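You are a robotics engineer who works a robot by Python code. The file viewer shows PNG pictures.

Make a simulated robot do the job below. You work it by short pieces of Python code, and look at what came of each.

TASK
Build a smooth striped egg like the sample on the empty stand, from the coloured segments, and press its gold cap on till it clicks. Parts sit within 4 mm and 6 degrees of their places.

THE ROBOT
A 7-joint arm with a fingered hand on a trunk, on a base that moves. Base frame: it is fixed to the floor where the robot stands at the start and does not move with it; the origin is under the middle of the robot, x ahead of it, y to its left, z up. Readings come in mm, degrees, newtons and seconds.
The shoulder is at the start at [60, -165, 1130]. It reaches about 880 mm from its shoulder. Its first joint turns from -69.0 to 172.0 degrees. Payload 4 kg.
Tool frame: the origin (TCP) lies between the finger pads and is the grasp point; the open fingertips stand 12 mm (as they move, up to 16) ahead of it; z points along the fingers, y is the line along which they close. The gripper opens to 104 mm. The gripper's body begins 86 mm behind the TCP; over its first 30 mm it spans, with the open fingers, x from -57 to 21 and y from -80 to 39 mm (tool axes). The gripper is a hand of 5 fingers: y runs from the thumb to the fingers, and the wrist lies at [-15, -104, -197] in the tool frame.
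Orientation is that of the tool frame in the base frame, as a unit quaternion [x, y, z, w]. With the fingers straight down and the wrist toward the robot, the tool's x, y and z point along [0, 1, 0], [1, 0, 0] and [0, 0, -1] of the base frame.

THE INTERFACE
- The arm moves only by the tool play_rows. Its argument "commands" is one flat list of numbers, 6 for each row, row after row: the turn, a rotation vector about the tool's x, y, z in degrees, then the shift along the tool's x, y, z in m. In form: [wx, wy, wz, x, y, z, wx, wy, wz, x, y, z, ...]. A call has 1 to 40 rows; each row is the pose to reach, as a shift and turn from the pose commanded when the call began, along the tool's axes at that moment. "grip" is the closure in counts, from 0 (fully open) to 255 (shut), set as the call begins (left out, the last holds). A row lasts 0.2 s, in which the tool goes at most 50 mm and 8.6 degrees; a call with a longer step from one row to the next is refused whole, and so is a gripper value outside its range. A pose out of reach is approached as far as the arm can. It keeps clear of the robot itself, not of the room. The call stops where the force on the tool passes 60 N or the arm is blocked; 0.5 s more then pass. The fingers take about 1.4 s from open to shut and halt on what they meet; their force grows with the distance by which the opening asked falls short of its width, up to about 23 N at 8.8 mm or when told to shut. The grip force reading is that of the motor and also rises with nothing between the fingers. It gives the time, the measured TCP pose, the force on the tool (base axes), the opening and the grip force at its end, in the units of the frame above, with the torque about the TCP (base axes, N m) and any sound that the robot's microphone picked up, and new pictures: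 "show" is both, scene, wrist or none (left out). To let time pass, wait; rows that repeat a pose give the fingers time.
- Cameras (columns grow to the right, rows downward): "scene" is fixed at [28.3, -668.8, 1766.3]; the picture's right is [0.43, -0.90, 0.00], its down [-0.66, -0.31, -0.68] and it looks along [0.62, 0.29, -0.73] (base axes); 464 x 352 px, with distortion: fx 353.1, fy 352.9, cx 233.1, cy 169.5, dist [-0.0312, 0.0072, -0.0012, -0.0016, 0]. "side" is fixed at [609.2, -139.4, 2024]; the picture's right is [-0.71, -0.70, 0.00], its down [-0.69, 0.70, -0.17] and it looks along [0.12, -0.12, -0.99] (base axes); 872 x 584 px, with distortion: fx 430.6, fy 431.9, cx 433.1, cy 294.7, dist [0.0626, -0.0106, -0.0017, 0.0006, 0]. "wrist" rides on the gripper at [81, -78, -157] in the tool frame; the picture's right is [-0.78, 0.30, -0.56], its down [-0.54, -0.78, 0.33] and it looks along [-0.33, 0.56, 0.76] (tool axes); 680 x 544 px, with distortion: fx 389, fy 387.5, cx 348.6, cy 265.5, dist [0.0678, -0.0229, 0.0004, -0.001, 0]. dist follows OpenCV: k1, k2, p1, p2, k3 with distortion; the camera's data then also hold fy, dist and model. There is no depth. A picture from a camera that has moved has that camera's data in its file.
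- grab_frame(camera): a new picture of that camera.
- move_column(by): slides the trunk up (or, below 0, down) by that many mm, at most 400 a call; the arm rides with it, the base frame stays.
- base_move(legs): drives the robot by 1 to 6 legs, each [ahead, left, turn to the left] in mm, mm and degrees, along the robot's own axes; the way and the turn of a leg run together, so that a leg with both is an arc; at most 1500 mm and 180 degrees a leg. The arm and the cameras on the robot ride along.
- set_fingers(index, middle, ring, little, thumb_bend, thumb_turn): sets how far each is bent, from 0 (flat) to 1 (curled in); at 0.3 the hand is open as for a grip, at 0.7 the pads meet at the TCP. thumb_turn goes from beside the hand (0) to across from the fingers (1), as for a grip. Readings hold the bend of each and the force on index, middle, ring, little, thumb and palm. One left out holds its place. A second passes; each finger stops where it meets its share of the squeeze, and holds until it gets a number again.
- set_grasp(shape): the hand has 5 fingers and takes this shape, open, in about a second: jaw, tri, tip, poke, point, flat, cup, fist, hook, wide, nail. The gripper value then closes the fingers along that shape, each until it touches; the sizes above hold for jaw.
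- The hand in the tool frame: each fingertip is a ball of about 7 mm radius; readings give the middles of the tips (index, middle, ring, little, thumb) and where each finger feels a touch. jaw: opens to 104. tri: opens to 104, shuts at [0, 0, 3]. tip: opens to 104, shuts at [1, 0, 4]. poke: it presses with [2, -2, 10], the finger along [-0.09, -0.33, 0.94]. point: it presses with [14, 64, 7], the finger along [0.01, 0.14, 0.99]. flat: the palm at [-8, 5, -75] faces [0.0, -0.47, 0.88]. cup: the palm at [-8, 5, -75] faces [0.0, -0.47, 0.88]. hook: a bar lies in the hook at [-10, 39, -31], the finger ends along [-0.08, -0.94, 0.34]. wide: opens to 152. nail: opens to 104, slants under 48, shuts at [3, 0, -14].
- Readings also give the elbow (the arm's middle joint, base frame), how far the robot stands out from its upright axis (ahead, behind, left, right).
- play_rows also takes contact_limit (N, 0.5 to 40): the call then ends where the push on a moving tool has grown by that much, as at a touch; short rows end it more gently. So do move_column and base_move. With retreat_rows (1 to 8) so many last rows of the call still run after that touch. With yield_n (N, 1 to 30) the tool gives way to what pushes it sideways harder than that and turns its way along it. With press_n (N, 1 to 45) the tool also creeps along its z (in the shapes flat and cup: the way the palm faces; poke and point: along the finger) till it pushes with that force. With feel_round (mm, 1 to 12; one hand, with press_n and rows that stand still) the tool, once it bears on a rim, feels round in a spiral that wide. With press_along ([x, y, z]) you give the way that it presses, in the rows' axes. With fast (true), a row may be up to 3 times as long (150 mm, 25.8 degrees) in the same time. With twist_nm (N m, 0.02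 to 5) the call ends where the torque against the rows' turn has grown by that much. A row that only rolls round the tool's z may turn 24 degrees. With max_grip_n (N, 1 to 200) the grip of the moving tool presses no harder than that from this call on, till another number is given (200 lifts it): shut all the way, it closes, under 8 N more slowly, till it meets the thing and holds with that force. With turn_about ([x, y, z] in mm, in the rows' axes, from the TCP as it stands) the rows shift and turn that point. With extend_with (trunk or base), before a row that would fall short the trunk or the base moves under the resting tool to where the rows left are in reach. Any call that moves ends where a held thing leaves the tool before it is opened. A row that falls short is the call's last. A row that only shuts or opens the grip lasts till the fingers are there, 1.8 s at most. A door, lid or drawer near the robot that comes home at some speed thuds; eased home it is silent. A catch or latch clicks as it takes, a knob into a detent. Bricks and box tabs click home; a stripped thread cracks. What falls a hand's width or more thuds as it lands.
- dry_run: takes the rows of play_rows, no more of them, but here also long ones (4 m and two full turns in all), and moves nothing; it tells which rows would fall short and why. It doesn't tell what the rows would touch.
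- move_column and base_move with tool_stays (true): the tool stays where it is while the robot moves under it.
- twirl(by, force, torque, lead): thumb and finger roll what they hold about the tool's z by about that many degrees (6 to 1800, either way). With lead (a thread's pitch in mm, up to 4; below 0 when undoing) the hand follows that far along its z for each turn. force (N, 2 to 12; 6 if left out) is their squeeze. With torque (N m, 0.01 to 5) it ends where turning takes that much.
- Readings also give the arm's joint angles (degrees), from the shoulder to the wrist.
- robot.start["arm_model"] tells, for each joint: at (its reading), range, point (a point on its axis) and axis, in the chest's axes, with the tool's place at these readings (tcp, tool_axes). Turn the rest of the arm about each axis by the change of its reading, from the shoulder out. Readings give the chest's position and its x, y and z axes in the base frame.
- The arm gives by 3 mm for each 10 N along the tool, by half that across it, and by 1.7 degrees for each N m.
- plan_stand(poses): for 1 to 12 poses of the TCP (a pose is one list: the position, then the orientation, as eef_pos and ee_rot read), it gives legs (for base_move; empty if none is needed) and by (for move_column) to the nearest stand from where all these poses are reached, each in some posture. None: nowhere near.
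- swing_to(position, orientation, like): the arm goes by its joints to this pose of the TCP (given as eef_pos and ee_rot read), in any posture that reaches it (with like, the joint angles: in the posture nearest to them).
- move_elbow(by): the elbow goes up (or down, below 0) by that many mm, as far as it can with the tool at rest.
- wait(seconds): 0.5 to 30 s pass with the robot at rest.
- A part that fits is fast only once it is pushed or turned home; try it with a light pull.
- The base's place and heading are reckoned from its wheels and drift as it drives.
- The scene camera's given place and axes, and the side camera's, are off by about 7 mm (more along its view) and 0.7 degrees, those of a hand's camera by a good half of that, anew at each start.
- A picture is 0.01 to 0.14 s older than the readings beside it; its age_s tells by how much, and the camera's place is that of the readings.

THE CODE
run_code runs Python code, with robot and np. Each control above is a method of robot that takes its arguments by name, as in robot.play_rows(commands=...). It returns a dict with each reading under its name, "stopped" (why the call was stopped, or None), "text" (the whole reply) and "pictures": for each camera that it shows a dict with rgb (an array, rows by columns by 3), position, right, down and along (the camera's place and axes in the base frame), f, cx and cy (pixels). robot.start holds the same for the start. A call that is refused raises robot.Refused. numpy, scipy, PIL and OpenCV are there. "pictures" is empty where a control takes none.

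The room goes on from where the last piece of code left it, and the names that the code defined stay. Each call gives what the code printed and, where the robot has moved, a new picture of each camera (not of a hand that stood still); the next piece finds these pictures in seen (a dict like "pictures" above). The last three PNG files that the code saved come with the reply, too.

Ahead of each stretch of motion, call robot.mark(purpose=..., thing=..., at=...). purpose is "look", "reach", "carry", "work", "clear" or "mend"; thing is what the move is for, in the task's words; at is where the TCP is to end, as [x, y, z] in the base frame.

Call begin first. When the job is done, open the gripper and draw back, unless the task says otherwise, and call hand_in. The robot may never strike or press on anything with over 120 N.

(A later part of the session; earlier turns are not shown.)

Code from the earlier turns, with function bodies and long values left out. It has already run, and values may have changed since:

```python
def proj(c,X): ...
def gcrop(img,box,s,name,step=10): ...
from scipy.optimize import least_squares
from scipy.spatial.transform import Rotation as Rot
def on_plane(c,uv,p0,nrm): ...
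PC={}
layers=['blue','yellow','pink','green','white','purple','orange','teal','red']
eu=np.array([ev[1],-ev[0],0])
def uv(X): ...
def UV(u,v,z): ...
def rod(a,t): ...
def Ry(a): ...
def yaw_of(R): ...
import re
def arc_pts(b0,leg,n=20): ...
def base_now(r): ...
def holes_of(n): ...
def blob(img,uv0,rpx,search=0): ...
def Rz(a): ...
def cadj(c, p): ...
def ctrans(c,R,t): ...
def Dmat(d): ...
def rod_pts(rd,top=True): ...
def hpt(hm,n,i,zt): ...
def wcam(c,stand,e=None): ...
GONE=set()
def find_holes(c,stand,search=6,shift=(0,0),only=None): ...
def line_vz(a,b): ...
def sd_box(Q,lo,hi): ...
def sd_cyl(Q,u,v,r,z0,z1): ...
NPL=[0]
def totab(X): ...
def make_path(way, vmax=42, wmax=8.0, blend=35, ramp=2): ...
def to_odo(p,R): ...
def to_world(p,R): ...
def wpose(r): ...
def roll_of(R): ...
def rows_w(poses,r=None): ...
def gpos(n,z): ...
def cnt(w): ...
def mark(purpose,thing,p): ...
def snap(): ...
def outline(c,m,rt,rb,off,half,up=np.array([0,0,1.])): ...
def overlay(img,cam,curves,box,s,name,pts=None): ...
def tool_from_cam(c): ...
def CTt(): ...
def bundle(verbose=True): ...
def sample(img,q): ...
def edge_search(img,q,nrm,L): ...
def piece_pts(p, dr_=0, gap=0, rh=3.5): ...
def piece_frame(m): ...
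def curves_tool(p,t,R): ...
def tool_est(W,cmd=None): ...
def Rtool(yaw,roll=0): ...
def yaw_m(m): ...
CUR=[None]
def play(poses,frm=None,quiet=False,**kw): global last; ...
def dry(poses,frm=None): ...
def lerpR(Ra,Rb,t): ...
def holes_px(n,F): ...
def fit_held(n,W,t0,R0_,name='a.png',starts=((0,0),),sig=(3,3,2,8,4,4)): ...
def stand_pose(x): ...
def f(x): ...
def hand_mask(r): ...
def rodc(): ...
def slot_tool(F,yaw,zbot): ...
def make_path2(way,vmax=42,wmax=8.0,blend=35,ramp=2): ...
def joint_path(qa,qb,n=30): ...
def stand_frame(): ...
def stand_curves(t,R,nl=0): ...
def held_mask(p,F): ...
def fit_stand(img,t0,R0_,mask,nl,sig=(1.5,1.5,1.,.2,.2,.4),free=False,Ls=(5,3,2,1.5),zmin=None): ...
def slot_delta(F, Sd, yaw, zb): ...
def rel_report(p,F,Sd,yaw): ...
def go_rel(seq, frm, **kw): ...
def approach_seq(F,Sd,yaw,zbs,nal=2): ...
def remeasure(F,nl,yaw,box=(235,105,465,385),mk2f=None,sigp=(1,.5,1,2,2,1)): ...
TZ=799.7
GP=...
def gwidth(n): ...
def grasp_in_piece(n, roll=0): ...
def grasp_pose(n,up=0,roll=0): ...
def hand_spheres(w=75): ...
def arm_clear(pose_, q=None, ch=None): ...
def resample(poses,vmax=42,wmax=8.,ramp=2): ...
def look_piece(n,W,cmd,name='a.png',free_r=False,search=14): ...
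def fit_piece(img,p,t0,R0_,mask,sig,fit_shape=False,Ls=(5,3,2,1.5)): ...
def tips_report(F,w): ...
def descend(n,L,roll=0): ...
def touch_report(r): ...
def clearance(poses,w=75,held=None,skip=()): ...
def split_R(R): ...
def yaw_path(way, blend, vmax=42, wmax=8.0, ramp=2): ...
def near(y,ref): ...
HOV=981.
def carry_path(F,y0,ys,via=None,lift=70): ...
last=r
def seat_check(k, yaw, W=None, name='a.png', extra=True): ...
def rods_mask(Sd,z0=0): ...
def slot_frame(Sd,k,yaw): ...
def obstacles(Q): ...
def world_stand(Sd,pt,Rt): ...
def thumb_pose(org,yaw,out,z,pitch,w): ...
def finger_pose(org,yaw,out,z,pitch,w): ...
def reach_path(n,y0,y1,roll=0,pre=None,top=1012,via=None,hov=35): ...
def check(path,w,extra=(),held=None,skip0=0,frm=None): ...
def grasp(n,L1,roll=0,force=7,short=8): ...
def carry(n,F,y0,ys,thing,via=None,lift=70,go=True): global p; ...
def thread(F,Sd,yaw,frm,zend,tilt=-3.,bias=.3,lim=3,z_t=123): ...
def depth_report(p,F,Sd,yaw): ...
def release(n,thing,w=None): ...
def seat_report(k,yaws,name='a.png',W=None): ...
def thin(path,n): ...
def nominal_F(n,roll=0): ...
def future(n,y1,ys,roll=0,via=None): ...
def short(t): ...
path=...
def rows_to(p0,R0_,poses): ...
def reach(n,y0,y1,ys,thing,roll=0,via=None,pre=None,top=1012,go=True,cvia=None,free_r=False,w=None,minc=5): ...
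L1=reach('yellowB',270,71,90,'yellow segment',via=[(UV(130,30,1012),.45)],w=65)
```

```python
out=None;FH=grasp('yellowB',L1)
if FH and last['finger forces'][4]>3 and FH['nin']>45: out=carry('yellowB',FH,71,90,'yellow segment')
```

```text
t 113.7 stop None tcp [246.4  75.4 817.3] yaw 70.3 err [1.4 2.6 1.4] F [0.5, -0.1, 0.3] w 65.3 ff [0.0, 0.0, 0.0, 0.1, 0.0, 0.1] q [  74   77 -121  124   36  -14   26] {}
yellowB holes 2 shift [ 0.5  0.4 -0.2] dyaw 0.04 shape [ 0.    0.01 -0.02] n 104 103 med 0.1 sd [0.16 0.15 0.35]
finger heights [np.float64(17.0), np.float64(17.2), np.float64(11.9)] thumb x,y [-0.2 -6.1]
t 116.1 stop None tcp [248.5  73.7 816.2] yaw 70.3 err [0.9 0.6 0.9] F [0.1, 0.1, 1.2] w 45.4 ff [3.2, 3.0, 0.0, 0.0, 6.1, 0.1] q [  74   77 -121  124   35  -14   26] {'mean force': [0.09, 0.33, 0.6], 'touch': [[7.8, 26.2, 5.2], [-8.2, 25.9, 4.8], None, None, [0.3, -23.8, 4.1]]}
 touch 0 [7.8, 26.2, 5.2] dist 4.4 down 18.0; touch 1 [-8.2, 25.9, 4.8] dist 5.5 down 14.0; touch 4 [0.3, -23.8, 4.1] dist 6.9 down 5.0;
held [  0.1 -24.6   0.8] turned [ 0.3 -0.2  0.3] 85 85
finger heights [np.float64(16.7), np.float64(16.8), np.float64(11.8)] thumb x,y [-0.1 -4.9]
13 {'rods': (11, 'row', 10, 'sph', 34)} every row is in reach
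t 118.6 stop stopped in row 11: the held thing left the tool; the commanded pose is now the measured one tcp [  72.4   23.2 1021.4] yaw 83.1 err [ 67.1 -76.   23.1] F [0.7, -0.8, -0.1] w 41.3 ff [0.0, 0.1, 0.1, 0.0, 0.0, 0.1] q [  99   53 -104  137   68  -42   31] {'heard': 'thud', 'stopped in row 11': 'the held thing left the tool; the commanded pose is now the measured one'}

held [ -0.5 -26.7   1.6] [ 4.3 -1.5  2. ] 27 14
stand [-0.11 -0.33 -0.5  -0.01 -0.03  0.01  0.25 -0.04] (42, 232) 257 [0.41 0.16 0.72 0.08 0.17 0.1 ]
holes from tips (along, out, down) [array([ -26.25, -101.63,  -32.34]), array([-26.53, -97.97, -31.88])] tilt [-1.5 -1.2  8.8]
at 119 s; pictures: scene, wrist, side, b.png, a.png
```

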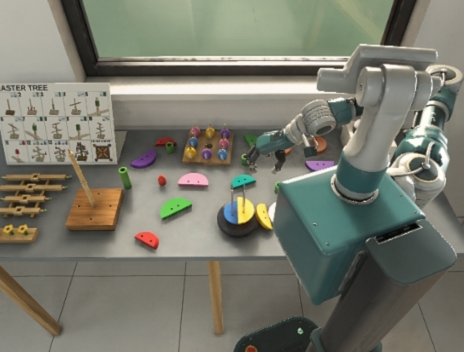

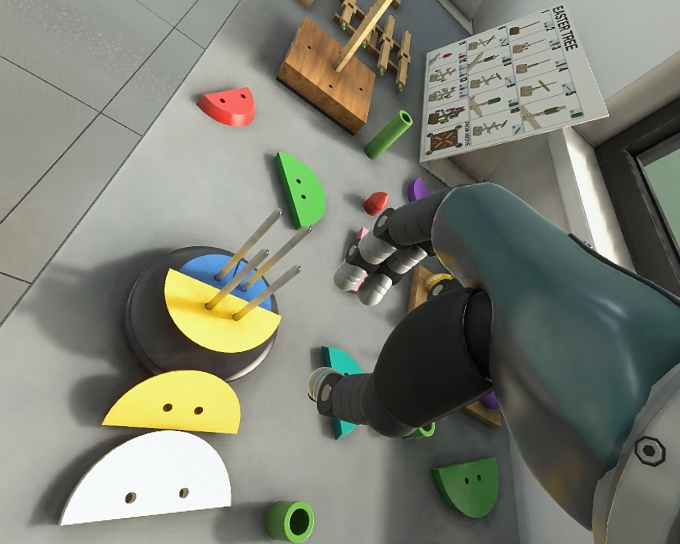

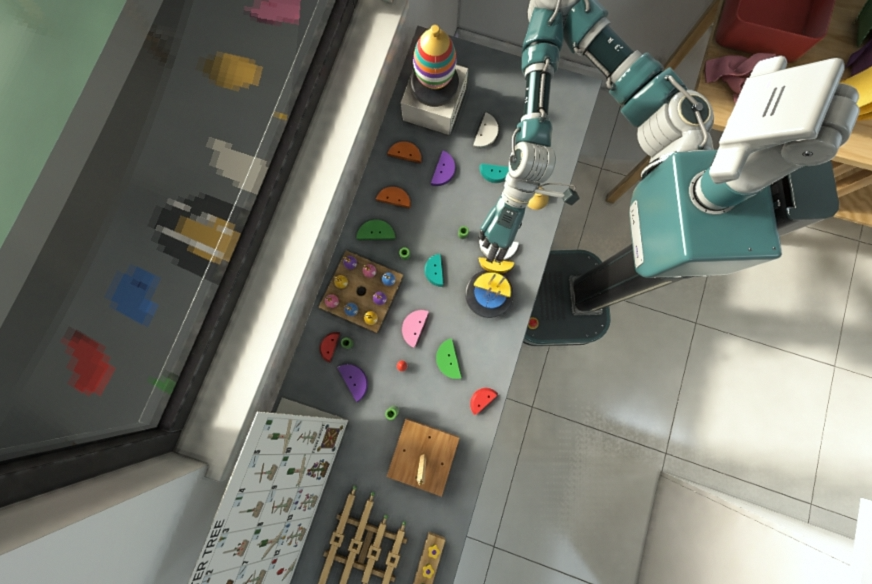

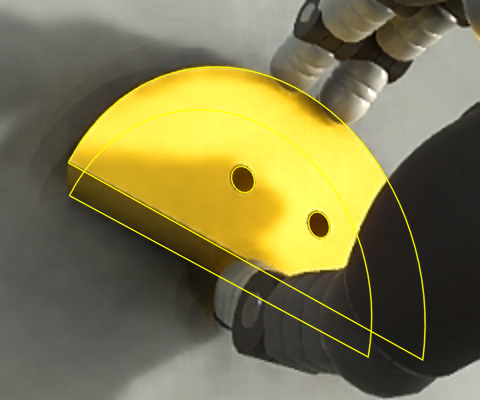

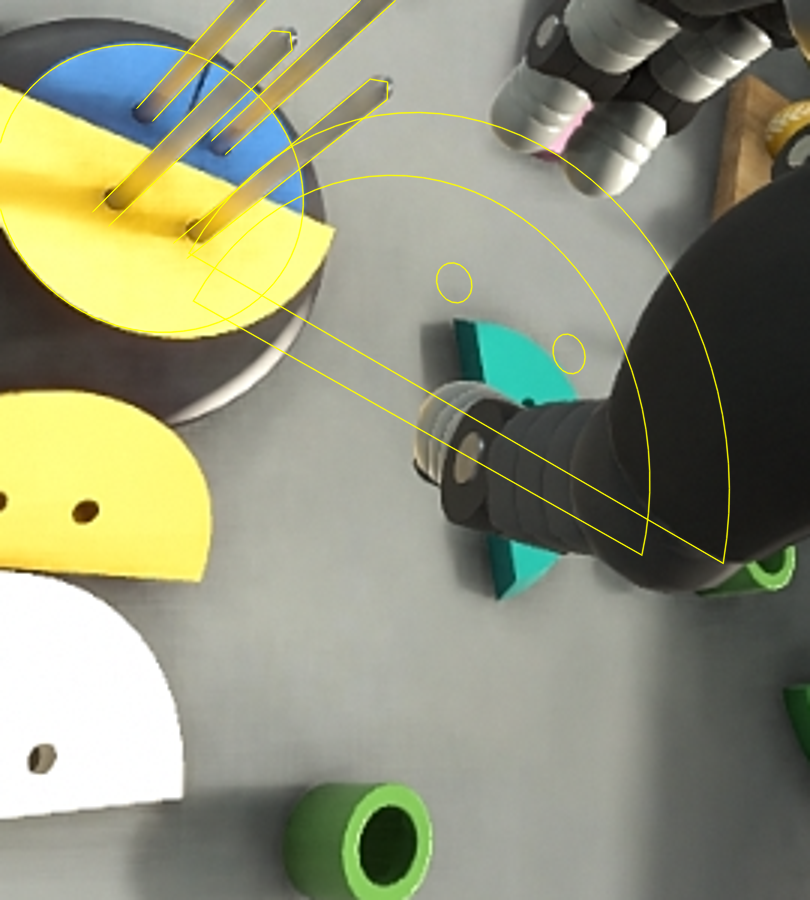

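```python
GONE.discard('yellowB');W=snap();pt,Rt=tool_est(W);c=CTt();p=PC['yellowB'];mk=hand_mask(last)
ts,Rs_=stand_frame();Sd=fit_stand(W['rgb'],Rt.T@(ts-pt),Rt.T@Rs_,mk,1);print('stand',Sd['x'].round(2))
Lw=look_piece('whiteB',W,None,None,free_r=True,search=25)
hs=[blob(W['rgb'],q,4.5,5)[0] for q in[(167.5,407.5),(198.5,410.5)]];print(hs)
res=[]
for flip in(0,1):
    pp=dict(p) if not flip else dict(p,rt=45,rb=51.3,dr=0)
    def f(x):
        R=Rt.T@Rtool(x[5])@rod(np.array([1.,0,0]),np.radians(x[3]))@rod(np.array([0,1.,0]),np.radians(x[4]));t=Rt.T@(UV(*x[:3])-pt);rr=pp['rt']+pp['dr']
        X=np.array([[12,18,0],[-12,18,0],[rr,.2,0],[-rr,.2,0]])@R.T+t
        Y=(on_plane(c,[(187,370),(240,405),(135,386)],t,R[:,2])-t)@R
        return np.r_[(proj(c,X)-[hs[0],hs[1],(102.5,424),(236.5,433.5)]).ravel(),(np.linalg.norm(Y,axis=1)-rr)]
    Sx=least_squares(f,[105,10,815,-20,0,100]);print(flip,Sx.x.round(1),np.abs(Sx.fun).max().round(2));res.append(Sx.x)
x=res[0];R=Rt.T@Rtool(x[5])@rod(np.array([1.,0,0]),np.radians(x[3]))@rod(np.array([0,1.,0]),np.radians(x[4]));t=Rt.T@(UV(*x[:3])-pt)
G=fit_piece(W['rgb'],p,t,R,mk,(3,3,3,5,5,3));Yw=(pt+Rt@G['t'],Rt@G['R']);print(G['n'],G['nin'],G['sd'][:6].round(2))
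for nm,X in[('bottom flat corners',[(45,0,14),(-45,0,14)]),('top flat',[(51,0,0),(0,0,0),(-51,0,0)]),('apex top,bottom',[(0,51.3,0),(0,45,14)])]: print(nm,totab(np.array(X)@Yw[1].T+Yw[0]).round(1).tolist())
pw=PC['whiteB'];print('white',uv(pw['c']).round(1),yaw_m(pw['m']).round(1),uv(pw['c']+pw['m']*56).round(1))
overlay(W['rgb'],c,curves_tool(p,G['t'],G['R'])+curves_tool(pw,Lw['t'],Lw['R']),(50,330,270,540),4,'a.png')
Sc=robot.grab_frame(camera='scene')['pictures']['scene'];gcrop(Sc['rgb'],(215,180,295,245),10,'b.png')
```

```text
stand [-0.41 -0.23 -1.08 -0.02 -0.02 -0.03  0.35 -0.03]
whiteB holes 2 shift [-0.4  0.9 -0.1] dyaw 0.16 shape [ 0.04 -0.01 -0.08] n 142 142 med 0.12 sd [0.16 0.05 0.66]
[array([167.10299311, 407.23611251]), array([198.08106938, 410.1772479 ])]
0 [ 99.7   8.2 807.4 -39.   -2.1 100.6] 0.51
1 [107.2  -0.8 849.3 -40.1  -4.5 101.8] 2.46
142 139 [0.17 0.12 0.92 0.26 0.37 0.08]
bottom flat corners [[99.2, -38.4, 798.6], [84.1, 50.3, 798.4]]
top flat [[108.8, -42.9, 809.6], [100.2, 7.4, 809.4], [91.6, 57.7, 809.3]]
apex top,bottom [[60.6, 0.7, 841.4], [56.9, 0.0, 826.5]]
white [156.3  15.6] 103.7 [101.9   2.4]
at 119 s; pictures: a.png, b.png
```

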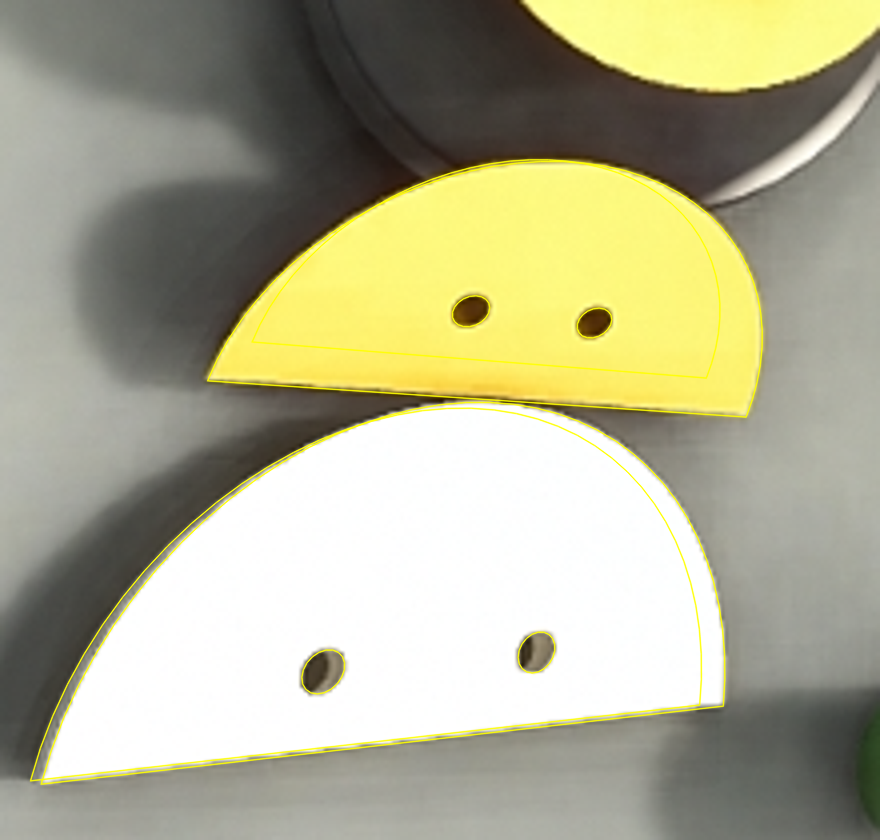

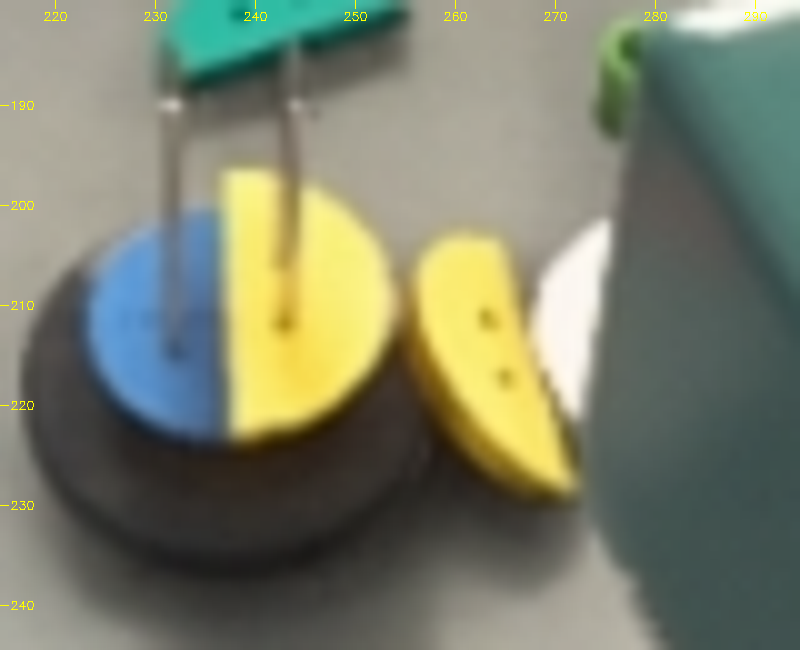

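```python
NPL[0]=3
def tpose(u,v,z,R,w): return UV(u,v,z)-R@[0,-(w/2+7),2.4],R
Rq=Rtool(187)@rod(np.array([0,1.,0]),np.radians(-28))@rod(np.array([1.,0,0]),np.radians(-17))
push=[tpose(u,v,813.5,Rq,75) for u,v in[(81,74),(83,55),(86,25),(88,5),(92,-8)]]
print(clearance(push,75,skip=('table',)))
for t in[(8.8,44.5,4),(-8.8,44.5,4),(-5.9,-48,11.6),(5.9,-48,11.6),(83,-80,-173)]: print(totab(push[1][0]+Rq@t).round(1))
p0,R_=pt,Rt;pa=tpose(84,78,850,Rq,75)
path=make_path2([(p0,R_),(pa[0]+eu*45+[0,0,110],lerpR(R_,Rq,.75)),pa,tpose(81,74,822,Rq,75)],blend=(50,15))
print(len(path),clearance(path,70,skip=('table',)),short(dry(path+push,(pt,Rt))),arm_clear(push[-1]))
```

```text
{'stand': (12, 'row', 3, 'sph', 2)}
[112.6 -27.6 831. ]
[ 97.1 -29.5 839.3]
[ 73.2  54.5 807.6]
[ 83.5  55.7 802.1]
[218.7 157.5 913.5]
17 {} OK [(930, 42, 'cap'), (964, 76, 'cap'), (1007, 84, 'tubes'), (1055, 84, 'tubes'), (1107, 84, 'tubes'), (1157, 84, 'tubes'), (1203, 84, 'tubes')]
at 119 s; pictures: scene, wrist, side
```

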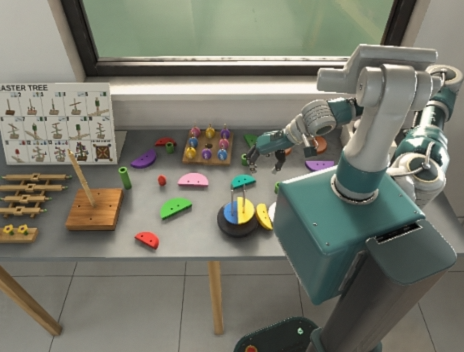

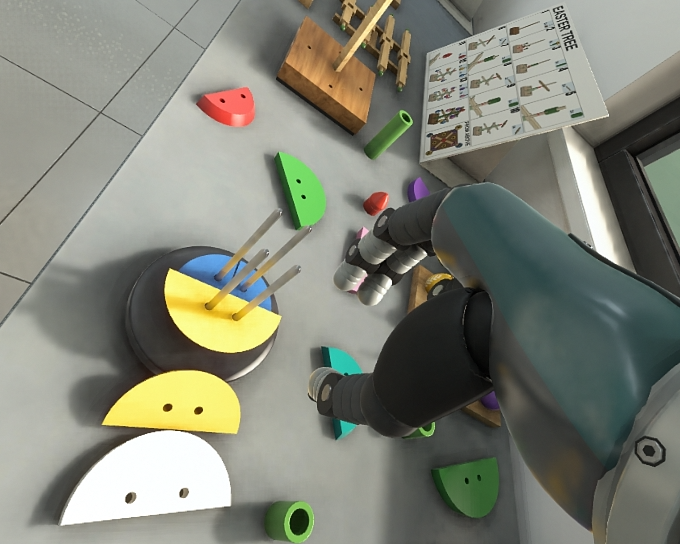

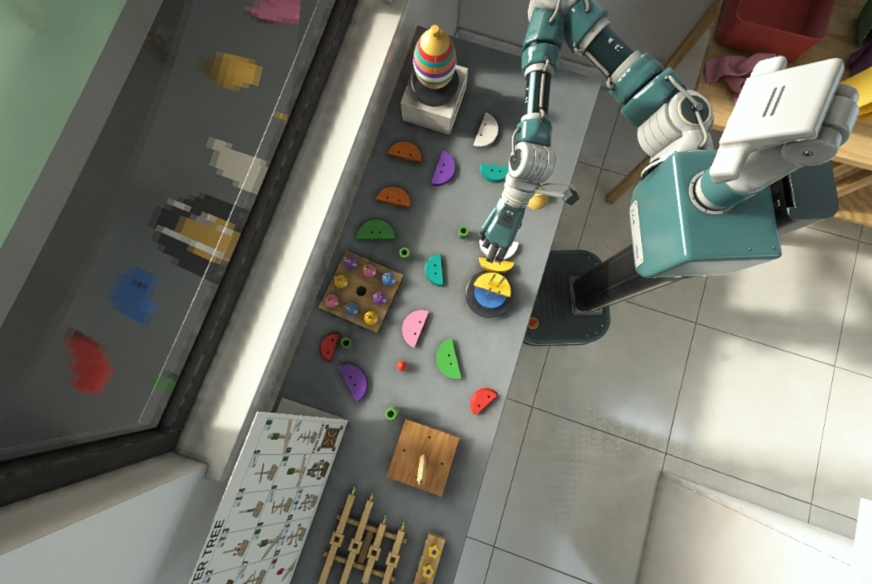

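```python
mark('mend','yellow segment',push[3][0])
r=play(path,frm=(pt,Rt),grip=cnt(75))
def line(pts,step=4.5):
    pts=np.array(pts,float);s=np.r_[0,np.cumsum(np.linalg.norm(np.diff(pts,axis=0),axis=1))];ss=np.linspace(0,s[-1],int(np.ceil(s[-1]/step))+1)[1:]
    return np.stack([np.interp(ss,s,pts[:,j]) for j in range(pts.shape[1])],1)
r=play([tpose(*a,Rq,75) for a in line([(81,74,822),(81,70,814),(83,55,814),(86,24,814)])],contact_limit=4);touch_report(r)
Sd_=robot.grab_frame(camera='scene')['pictures']['scene'];gcrop(Sd_['rgb'],(215,180,305,260),7,'b.png')
```

```text
t 122.4 stop None tcp [ 93.   36.1 834. ] yaw -164.9 err [ 2.3  1.5 -1.5] F [0.6, -0.1, 0.1] w 75.0 ff [0.0, 0.1, 0.0, 0.0, 0.0, 0.0] q [  66   34  -97   83  131  -83 -144] {}
t 125.4 stop None tcp [ 96.4 -16.3 826.1] yaw -164.9 err [-0.5  1.8 -1.4] F [-0.5, 0.3, -0.1] w 75.7 ff [0.0, 0.1, 0.1, 0.1, 0.2, 0.1] q [  63   37  -97   93  127  -76 -140] {}
at 125 s; pictures: scene, wrist, side, b.png
```

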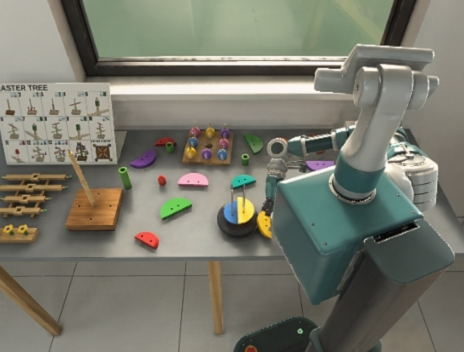

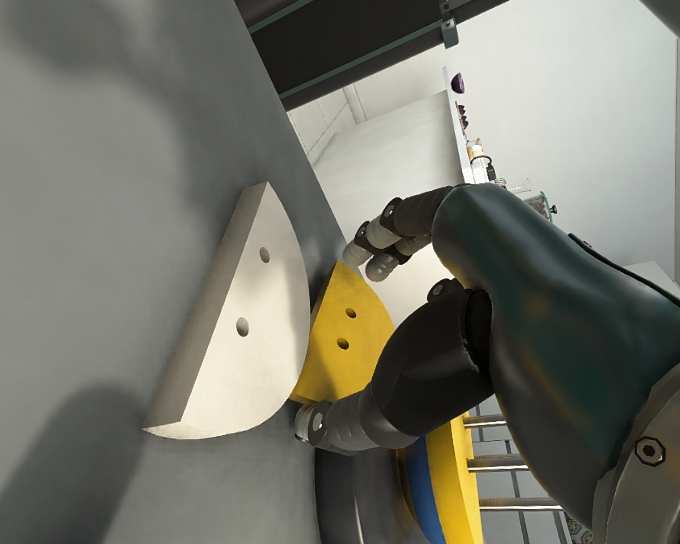

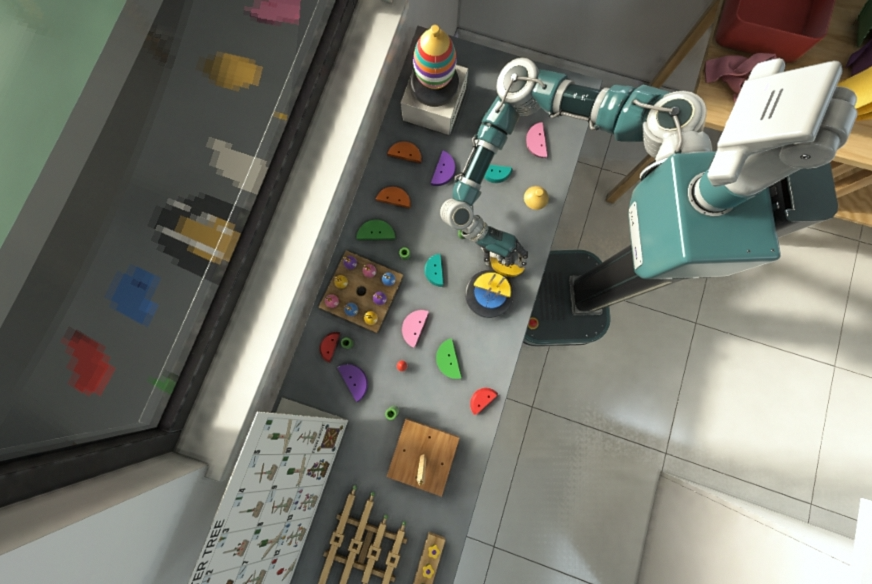

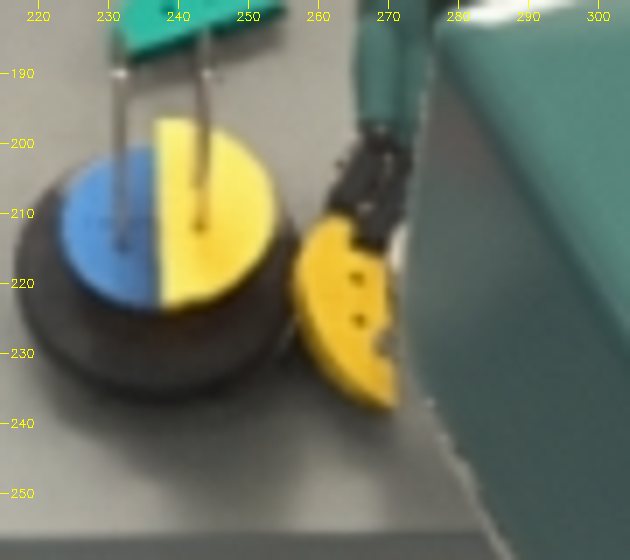

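```python
def fit_by_clicks(p,W,pt,Rt,holes,corners,x0,flat=False):
    c=CTt();rr=p['rt']+p.get('dr',0)
    def mk_(x): return Rt.T@(UV(*x[:3])-pt),Rt.T@Rtool(x[5])@rod(np.array([1.,0,0]),np.radians(x[3]))@rod(np.array([0,1.,0]),np.radians(x[4]))
    def f(x):
        t,R=mk_(x);X=[[s*p['half'],p['off'],0] for s in holes]+[[s*rr,.2,0] for s in corners]
        low=min((pt+Rt@(t+R@[s*p['rb'],0,14]))[2] for s in(-1,1))
        return np.r_[(proj(c,np.array(X)@R.T+t)-(list(holes.values())+list(corners.values()))).ravel(),(low-TZ),x[3:5]*(3 if flat else .01)]
    Sx=least_squares(f,x0);t,R=mk_(Sx.x);G=fit_piece(W['rgb'],p,t,R,hand_mask(last),(2,2,1,.3,.3,2) if flat else(2,2,2,3,3,2),Ls=(3,2,1.5));print(Sx.x.round(1),np.abs(Sx.fun).max().round(1),G['n'],G['nin'])
    Yw=(pt+Rt@G['t'],Rt@G['R'])
    for nm,X in[('top flat',[(rr,0,0),(0,0,0),(-rr,0,0)]),('apex top,bottom',[(0,rr,0),(0,p['rb'],14)])]: print(nm,totab(np.array(X)@Yw[1].T+Yw[0]).round(1).tolist())
    return G,Yw
W=snap();pt,Rt=tool_est(W,CUR[0])
G,Yw=fit_by_clicks(p,W,pt,Rt,{1:(350,313),-1:(343,343)},{1:(338,261)},[100,-28,812,-30,0,100])
r=play([tpose(*a,Rq,75) for a in line([(86,24,814),(87,10,813.5),(89,-2,813.5)])],contact_limit=4);touch_report(r)
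W=snap();gcrop(W['rgb'],(230,200,450,460),4,'a.png',20)
```

```text
[105.8 -25.8 812.  -34.4  -1.3  87.6] 0.6 99 88
top flat [[104.4, -77.2, 811.2], [105.4, -25.8, 811.4], [106.5, 25.5, 811.7]]
apex top,bottom [[63.7, -25.1, 841.3], [60.7, -25.0, 826.3]]
t 127.1 stop None tcp [ 99.7 -42.  824.3] yaw -164.9 err [-0.1  1.6 -2.7] F [0.5, 0.4, 0.3] w 75.7 ff [0.1, 0.0, 0.1, 0.0, 0.2, 0.0] q [  63   38  -99   98  126  -73 -138] {}
at 127 s; pictures: scene, wrist, side, a.png
```

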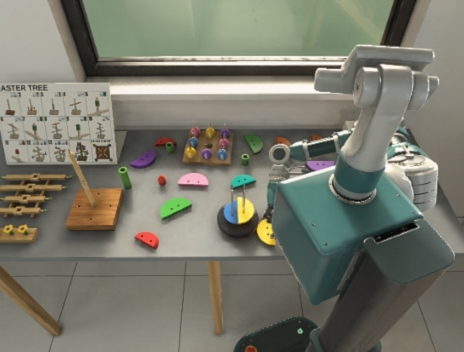

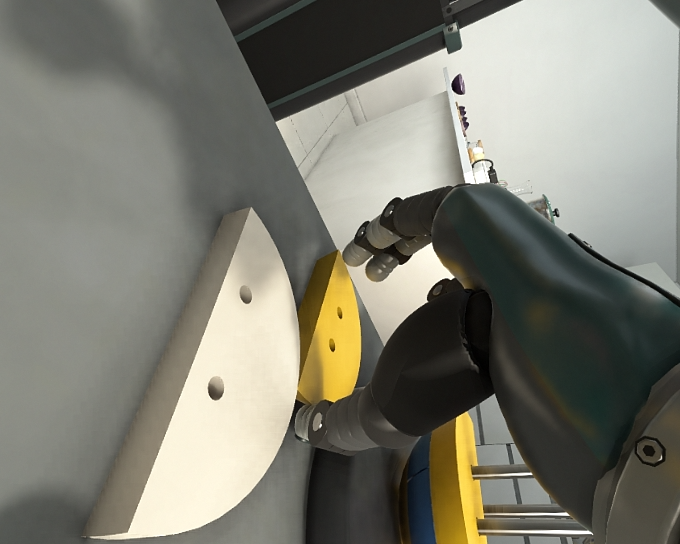

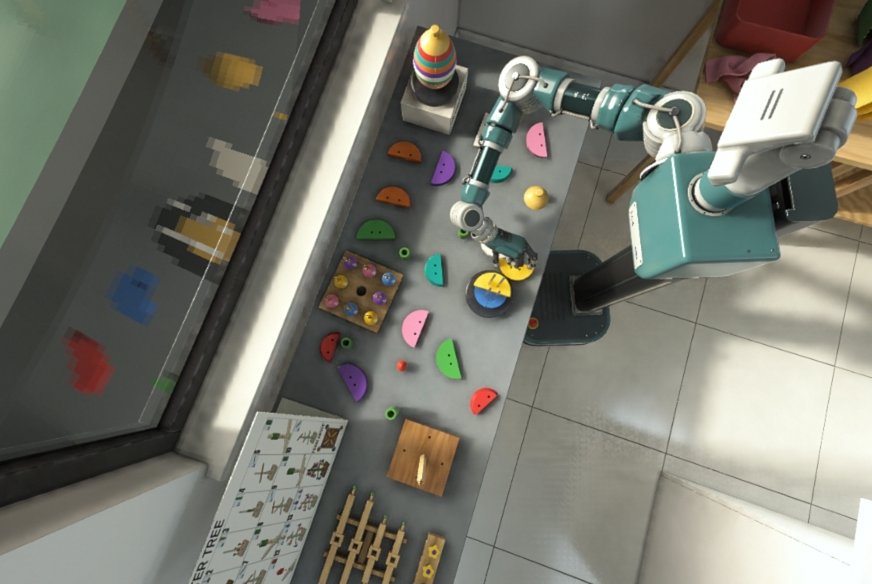

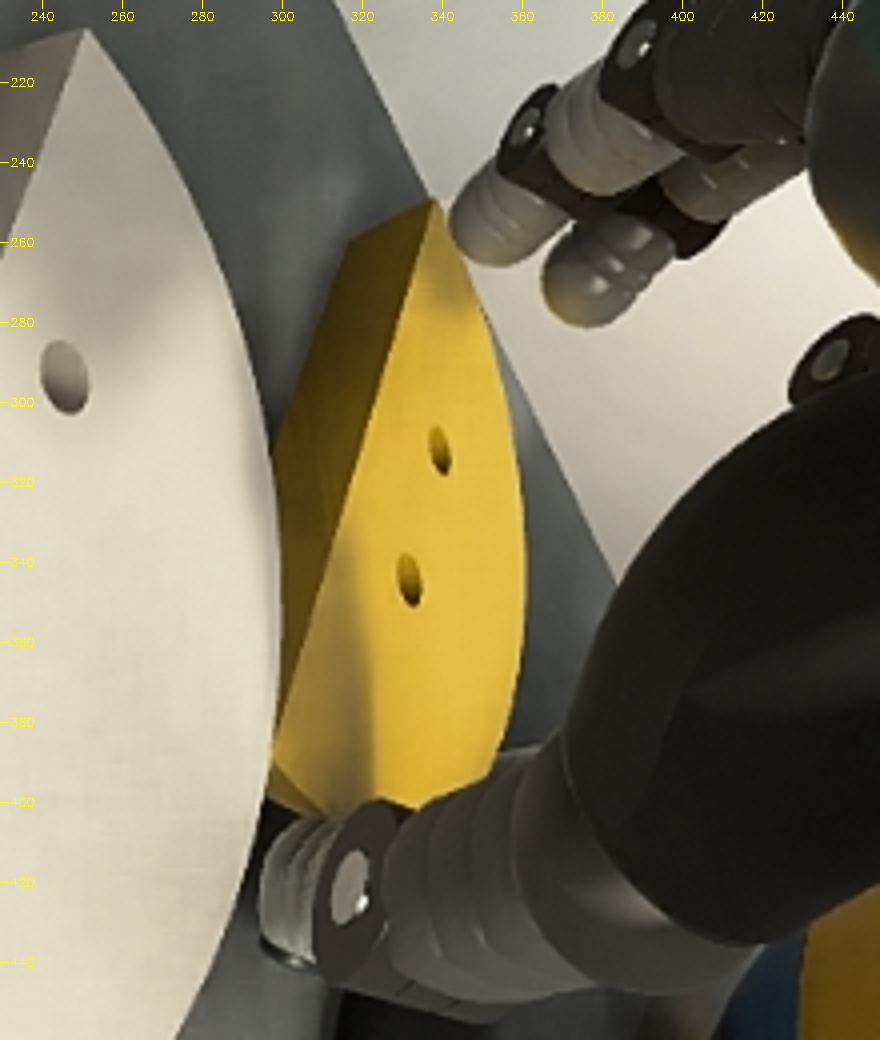

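```python
import inspect
pt,Rt=tool_est(W,CUR[0])
holes={+1:(339.5,312), -1:(331.8,344.3)}
corners={+1:(338,249)}
print(PC['yellowB'])
print(GP)
```

```text
(p, W, pt, Rt, holes, corners, x0, flat=False)
{'c': array([ 824.85378979, -611.32670553,  813.7       ]), 'm': array([-0.1239286 ,  0.99229114,  0.        ]), 'off': 18, 'half': 12, 'k': 1, 'rb': 45, 'rt': 51, 'yaw': np.float64(70.46718320840898), 'gap': 0.2, 'dr': np.float64(0.35424247171432055)}
{'blue': (15.8, 11), 'yellow': (16.2, 11.2), 'pink': (15, 11.2), 'green': (11, 10.7), 'white': (10.7, 10.5), 'purple': (12, 10.5), 'orange': (14, 10.5), 'teal': (15.2, 10.3), 'red': (16.5, 10.2)}
at 127 s; pictures: none, as the robot has not moved
```

```python
G,Yw=fit_by_clicks(PC['yellowB'],W,pt,Rt,holes,corners,[108,-55,814,0,0,85],flat=True)
print(totab(Yw[0]),Yw[1])
from PIL import Image
Image.fromarray(W['rgb']).save('w.png')
print(G.keys())
```

```text
[110.2 -53.3 813.6  -0.   -0.   93. ] 0.2 125 117
top flat [[113.1, -104.3, 813.8], [110.3, -53.0, 813.7], [107.6, -1.7, 813.7]]
apex top,bottom [[59.1, -55.8, 814.0], [65.3, -55.4, 799.9]]
[110.3426095  -53.02384283 813.7128524 ] [[-0.86821072 -0.49618342 -0.00348585]
 [-0.49619448  0.86820257  0.00391574]
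 [ 0.00108349  0.00512934 -0.99998626]]
dict_keys(['t', 'R', 'x', 'n', 'nin', 'med', 'sd'])
at 127 s; pictures: w.png
```

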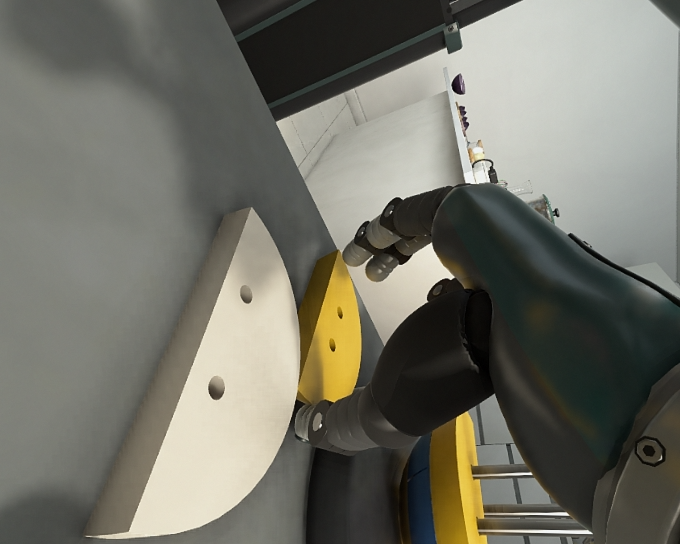

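```python
m=Yw[1][:,1].copy();m[2]=0;m/=np.linalg.norm(m)
PC['yellowB']['c']=np.r_[Yw[0][:2],TZ+14];PC['yellowB']['m']=m
print(totab(PC['whiteB']['c']),PC['whiteB'])
Gw,Ww=fit_by_clicks(PC['whiteB'],W,pt,Rt,{+1:(246,294),-1:(216,387)},{+1:(250,208),-1:(131,535)},[160,15,814,0,0,103],flat=True)
overlay(W['rgb'],CTt(),curves_tool(PC['whiteB'],Gw['t'],Gw['R'])+curves_tool(PC['yellowB'],G['t'],G['R']),(60,180,460,544),2,'a.png')
print(totab(wpose(last)[0]+wpose(last)[1]@np.array(last['fingertips']).T.T[4]),[totab(wpose(last)[0]+wpose(last)[1]@np.array(t)).round(1) for t in last['fingertips']])
```

```text
[156.26658991  15.64363593 813.7       ] {'c': array([ 728.68912444, -530.57511755,  813.7       ]), 'm': array([-0.64834255,  0.76134877,  0.        ]), 'off': 12, 'half': 18, 'k': 4, 'rb': 56, 'rt': 55.5, 'yaw': np.float64(103.5538941685283), 'gap': 0.2, 'dr': np.float64(0.04134553660527561)}
[161.4  13.9 814.2   0.   -0.2 105. ] 1.8 142 140
top flat [[175.8, -40.0, 814.5], [162.0, 13.8, 814.5], [148.2, 67.6, 814.6]]
apex top,bottom [[108.2, 0.0, 814.5], [107.7, -0.1, 800.5]]
[ 86.70507797   0.45228223 810.00101141] [array([116.3, -83.6, 828.5]), array([102. , -86.1, 835.9]), array([ 98.5, -19.2, 881.8]), array([ 90.9, -16.5, 890.7]), array([ 86.7,   0.5, 810. ])]
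at 127 s; pictures: a.png
```

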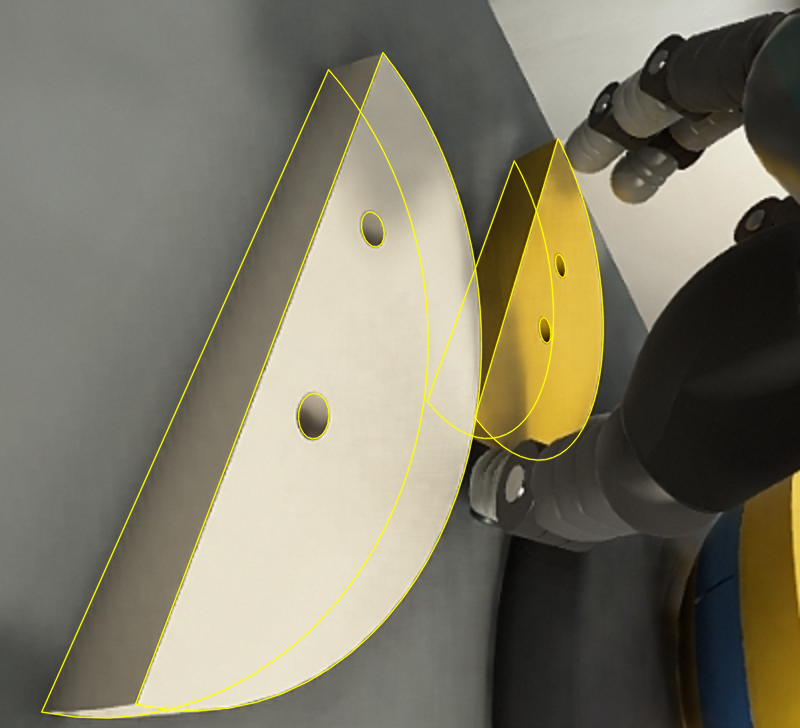

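```python
m=Ww[1][:,1].copy();m[2]=0;m/=np.linalg.norm(m)
PC['whiteB']['c']=np.r_[Ww[0][:2],TZ+14];PC['whiteB']['m']=m
p0,R0c=CUR[0]
dv=UV(0,-1,0)-UV(0,0,0)
path=[(p0+dv*s+[0,0,1.0],R0c) for s in (3,7,11,15,19,22,24)]
print(dry(path)[:60],clearance(path,75,skip=('table',)))
mark('mend','yellow segment',path[-1][0])
r=play(path,contact_limit=5);touch_report(r)
W=snap();pt,Rt=tool_est(W,CUR[0]);Image.fromarray(W['rgb']).save('w.png')
```

```text
every row is in reach {'stand': (13, 'row', 0, 'sph', 2)}
t 128.9 stop None tcp [ 99.9 -64.7 827.8] yaw -164.9 err [ 1.2  2.1 -0.2] F [0.3, 0.4, 0.2] w 75.7 ff [0.1, 0.1, 0.0, 0.0, 0.1, 0.0] q [  63   38 -100  102  125  -69 -135] {}
at 129 s; pictures: scene, wrist, side, w.png
```

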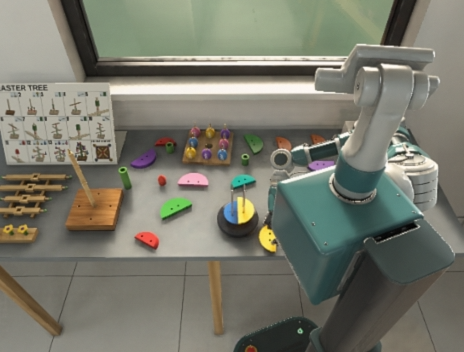

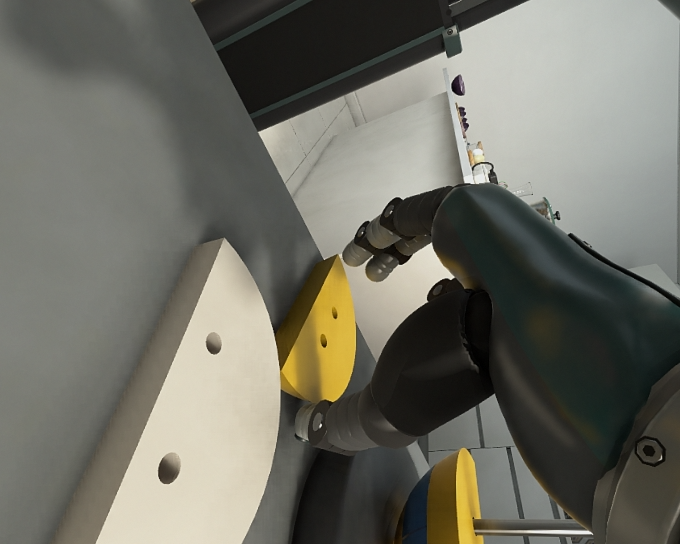

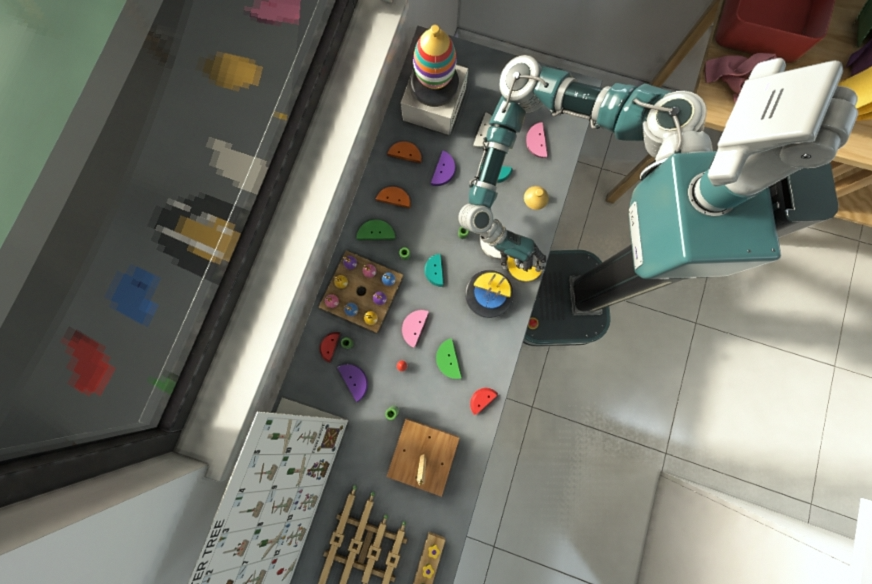

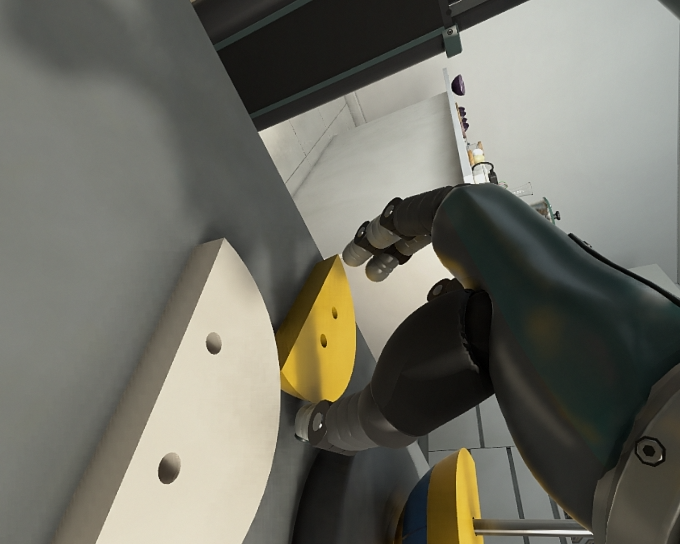

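```python
G,Yw=fit_by_clicks(PC['yellowB'],W,pt,Rt,{+1:(334.8,313.5),-1:(323.7,341)},{+1:(338,254.5)},[112,-75,814,0,0,93],flat=True)
m=Yw[1][:,1].copy();m[2]=0;m/=np.linalg.norm(m)
PC['yellowB']['c']=np.r_[Yw[0][:2],TZ+14];PC['yellowB']['m']=m
GP['yellow']=(15.0,11);GP['pink']=(14.3,11)
n='yellowB'
pg,Rg=grasp_pose(n);w=gwidth(n)+13;print(totab(pg),yaw_of(Rg),w,clearance([(pg,Rg)],w,skip=('table',)))
for t in[(8.8,w/2+7,3.7),(-8.8,w/2+7,3.5),(0,-w/2-7,2.5)]:
    q=totab(pg+Rg@np.array(t));print(q.round(1),np.hypot(*(q[:2]-uv(rodc()))).round(1))
```

```text
[114.2 -76.7 813.6  -0.   -0.   84.7] 0.3 134 133
top flat [[110.6, -127.4, 813.7], [115.2, -76.3, 813.8], [119.8, -25.1, 813.9]]
apex top,bottom [[64.1, -71.6, 814.0], [70.3, -72.2, 799.9]]
[ 90.30704704 -74.02000346 815.74039036] 84.83871427941875 63.29746940310715 {'stand': (-3, 'row', 0, 'sph', 4), 'egg': (12, 'row', 0, 'sph', 6)}
[ 50.9 -79.3 815.1] 92.7
[ 52.5 -61.8 815.3] 79.9
[128.5 -77.5 810.2] 149.8
at 129 s; pictures: none, as the robot has not moved
```

```python
n='yellowB'
p0,R0c=CUR[0]
yw=80.5;PC[n]['c']=UV(117.3,-86,TZ+14);PC[n]['m']=Rtool(yw)[:,1]*[1,1,0];PC[n]['m']/=np.linalg.norm(PC[n]['m'])
push=[(p0+dv*s,R0c) for s in (3,7,10,10)]+[(p0+dv*7+[0,0,3],R0c),(p0+dv*6+[0,0,12],R0c)]
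a,ta=split_R(R0c);a=near(a,190);pg,Rg=grasp_pose(n,35);b,tb=split_R(Rg);b=near(b,80)
way=[(push[-1][0],a,ta),(push[-1][0]+[0,0,30]+UV(5,0,0)-UV(0,0,0),a,ta),(UV(115,-85,895),(a+b)/2,(ta+tb)/2),(pg+[0,0,18],b,tb),(pg,b,tb)]
path=push+yaw_path(way,[20,60,12])
w=gwidth(n)+11
print(len(path),clearance(path,75,skip=('table',)),clearance([grasp_pose(n)],w,skip=('table',)),short(dry(thin(path,22)+future(n,81,90))))
```

```text
24 {'stand': (17, 'row', 0, 'sph', 2), 'egg': (14, 'row', 23, 'sph', 4)} {'stand': (3, 'row', 0, 'sph', 4), 'egg': (18, 'row', 0, 'sph', 6)} would fall short: row 26, 27, 28, 29, 30 (row 26: joint 4 at its end; short by 11.0 mm and 0.0 degrees
at 129 s; pictures: scene, wrist, side
```

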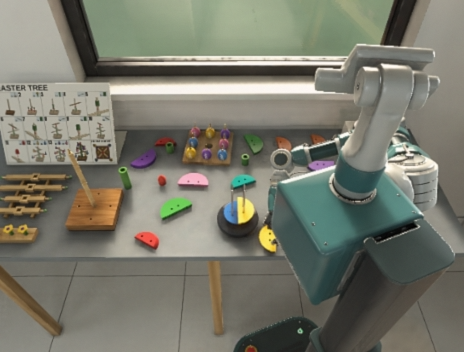

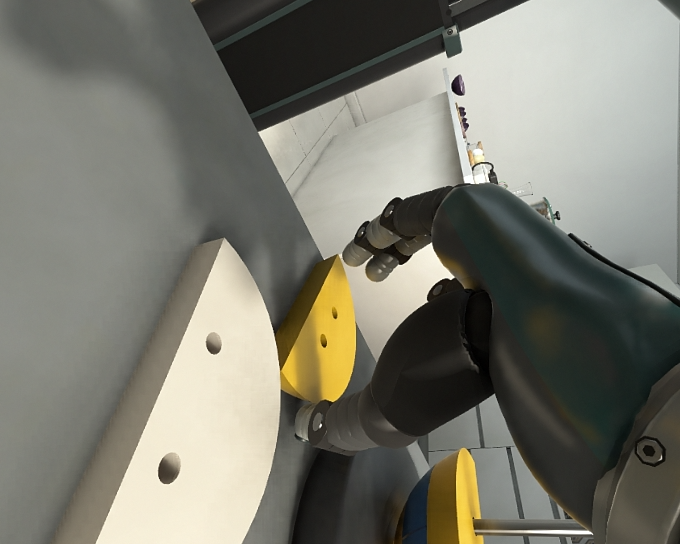

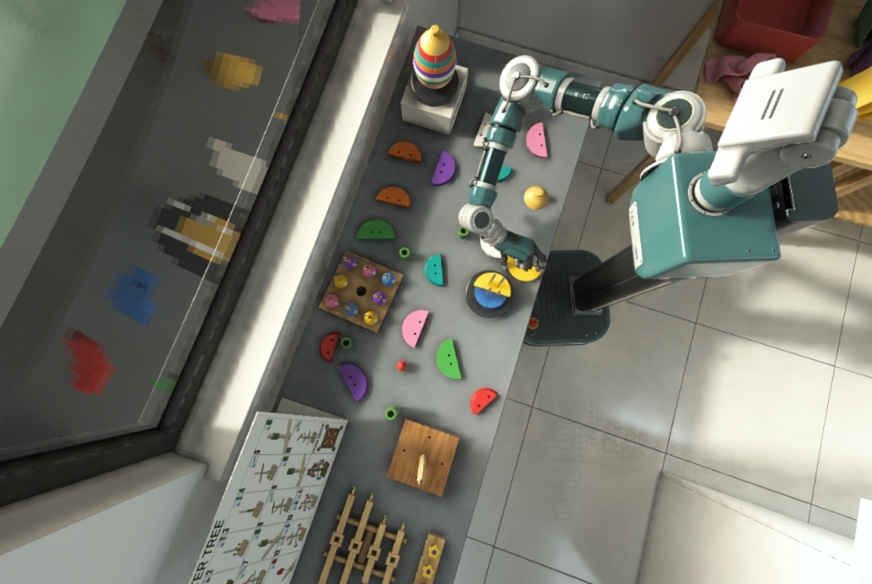

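```python
def future(n,y1,ys,roll=0,via=None,lift=70):
    c0=CUR[0];CUR[0]=grasp_pose(n,0,roll);F=nominal_F(n,roll);pa=carry_path(F,y1,ys,via,lift);CUR[0]=c0
    return [grasp_pose(n,0,roll)]+thin(pa,14)+[slot_tool(F,ys,945)]
F0=nominal_F(n);top=slot_tool(F0,90,HOV)[0][2]+28;print(HOV,top,totab(slot_tool(F0,90,HOV)[0]))
for via,lift in [([(UV(115,-10,885),.3),(UV(100,10,top),.8)],35),([(UV(118,10,885),.3),(UV(100,25,top),.8)],30)]:
    fu=future(n,81,90,0,via,lift)
    print(short(dry(thin(path,22)+fu)),clearance(fu[2:-1],gwidth(n),(PC[n],F0),('table',)))
```

```text
981.0 1025.0403903595047 [-26.31647032  -2.56222217 997.04039036]
OK {'rods': (11, 'row', 10, 'sph', 34), 'stand': (22, 'row', 0, 'sph', 1), 'egg': (19, 'row', 0, 'sph', 4)}
OK {'rods': (11, 'row', 10, 'sph', 34), 'stand': (20, 'row', 0, 'sph', 1), 'egg': (16, 'row', 1, 'sph', 4)}
at 129 s; pictures: scene, wrist, side
```

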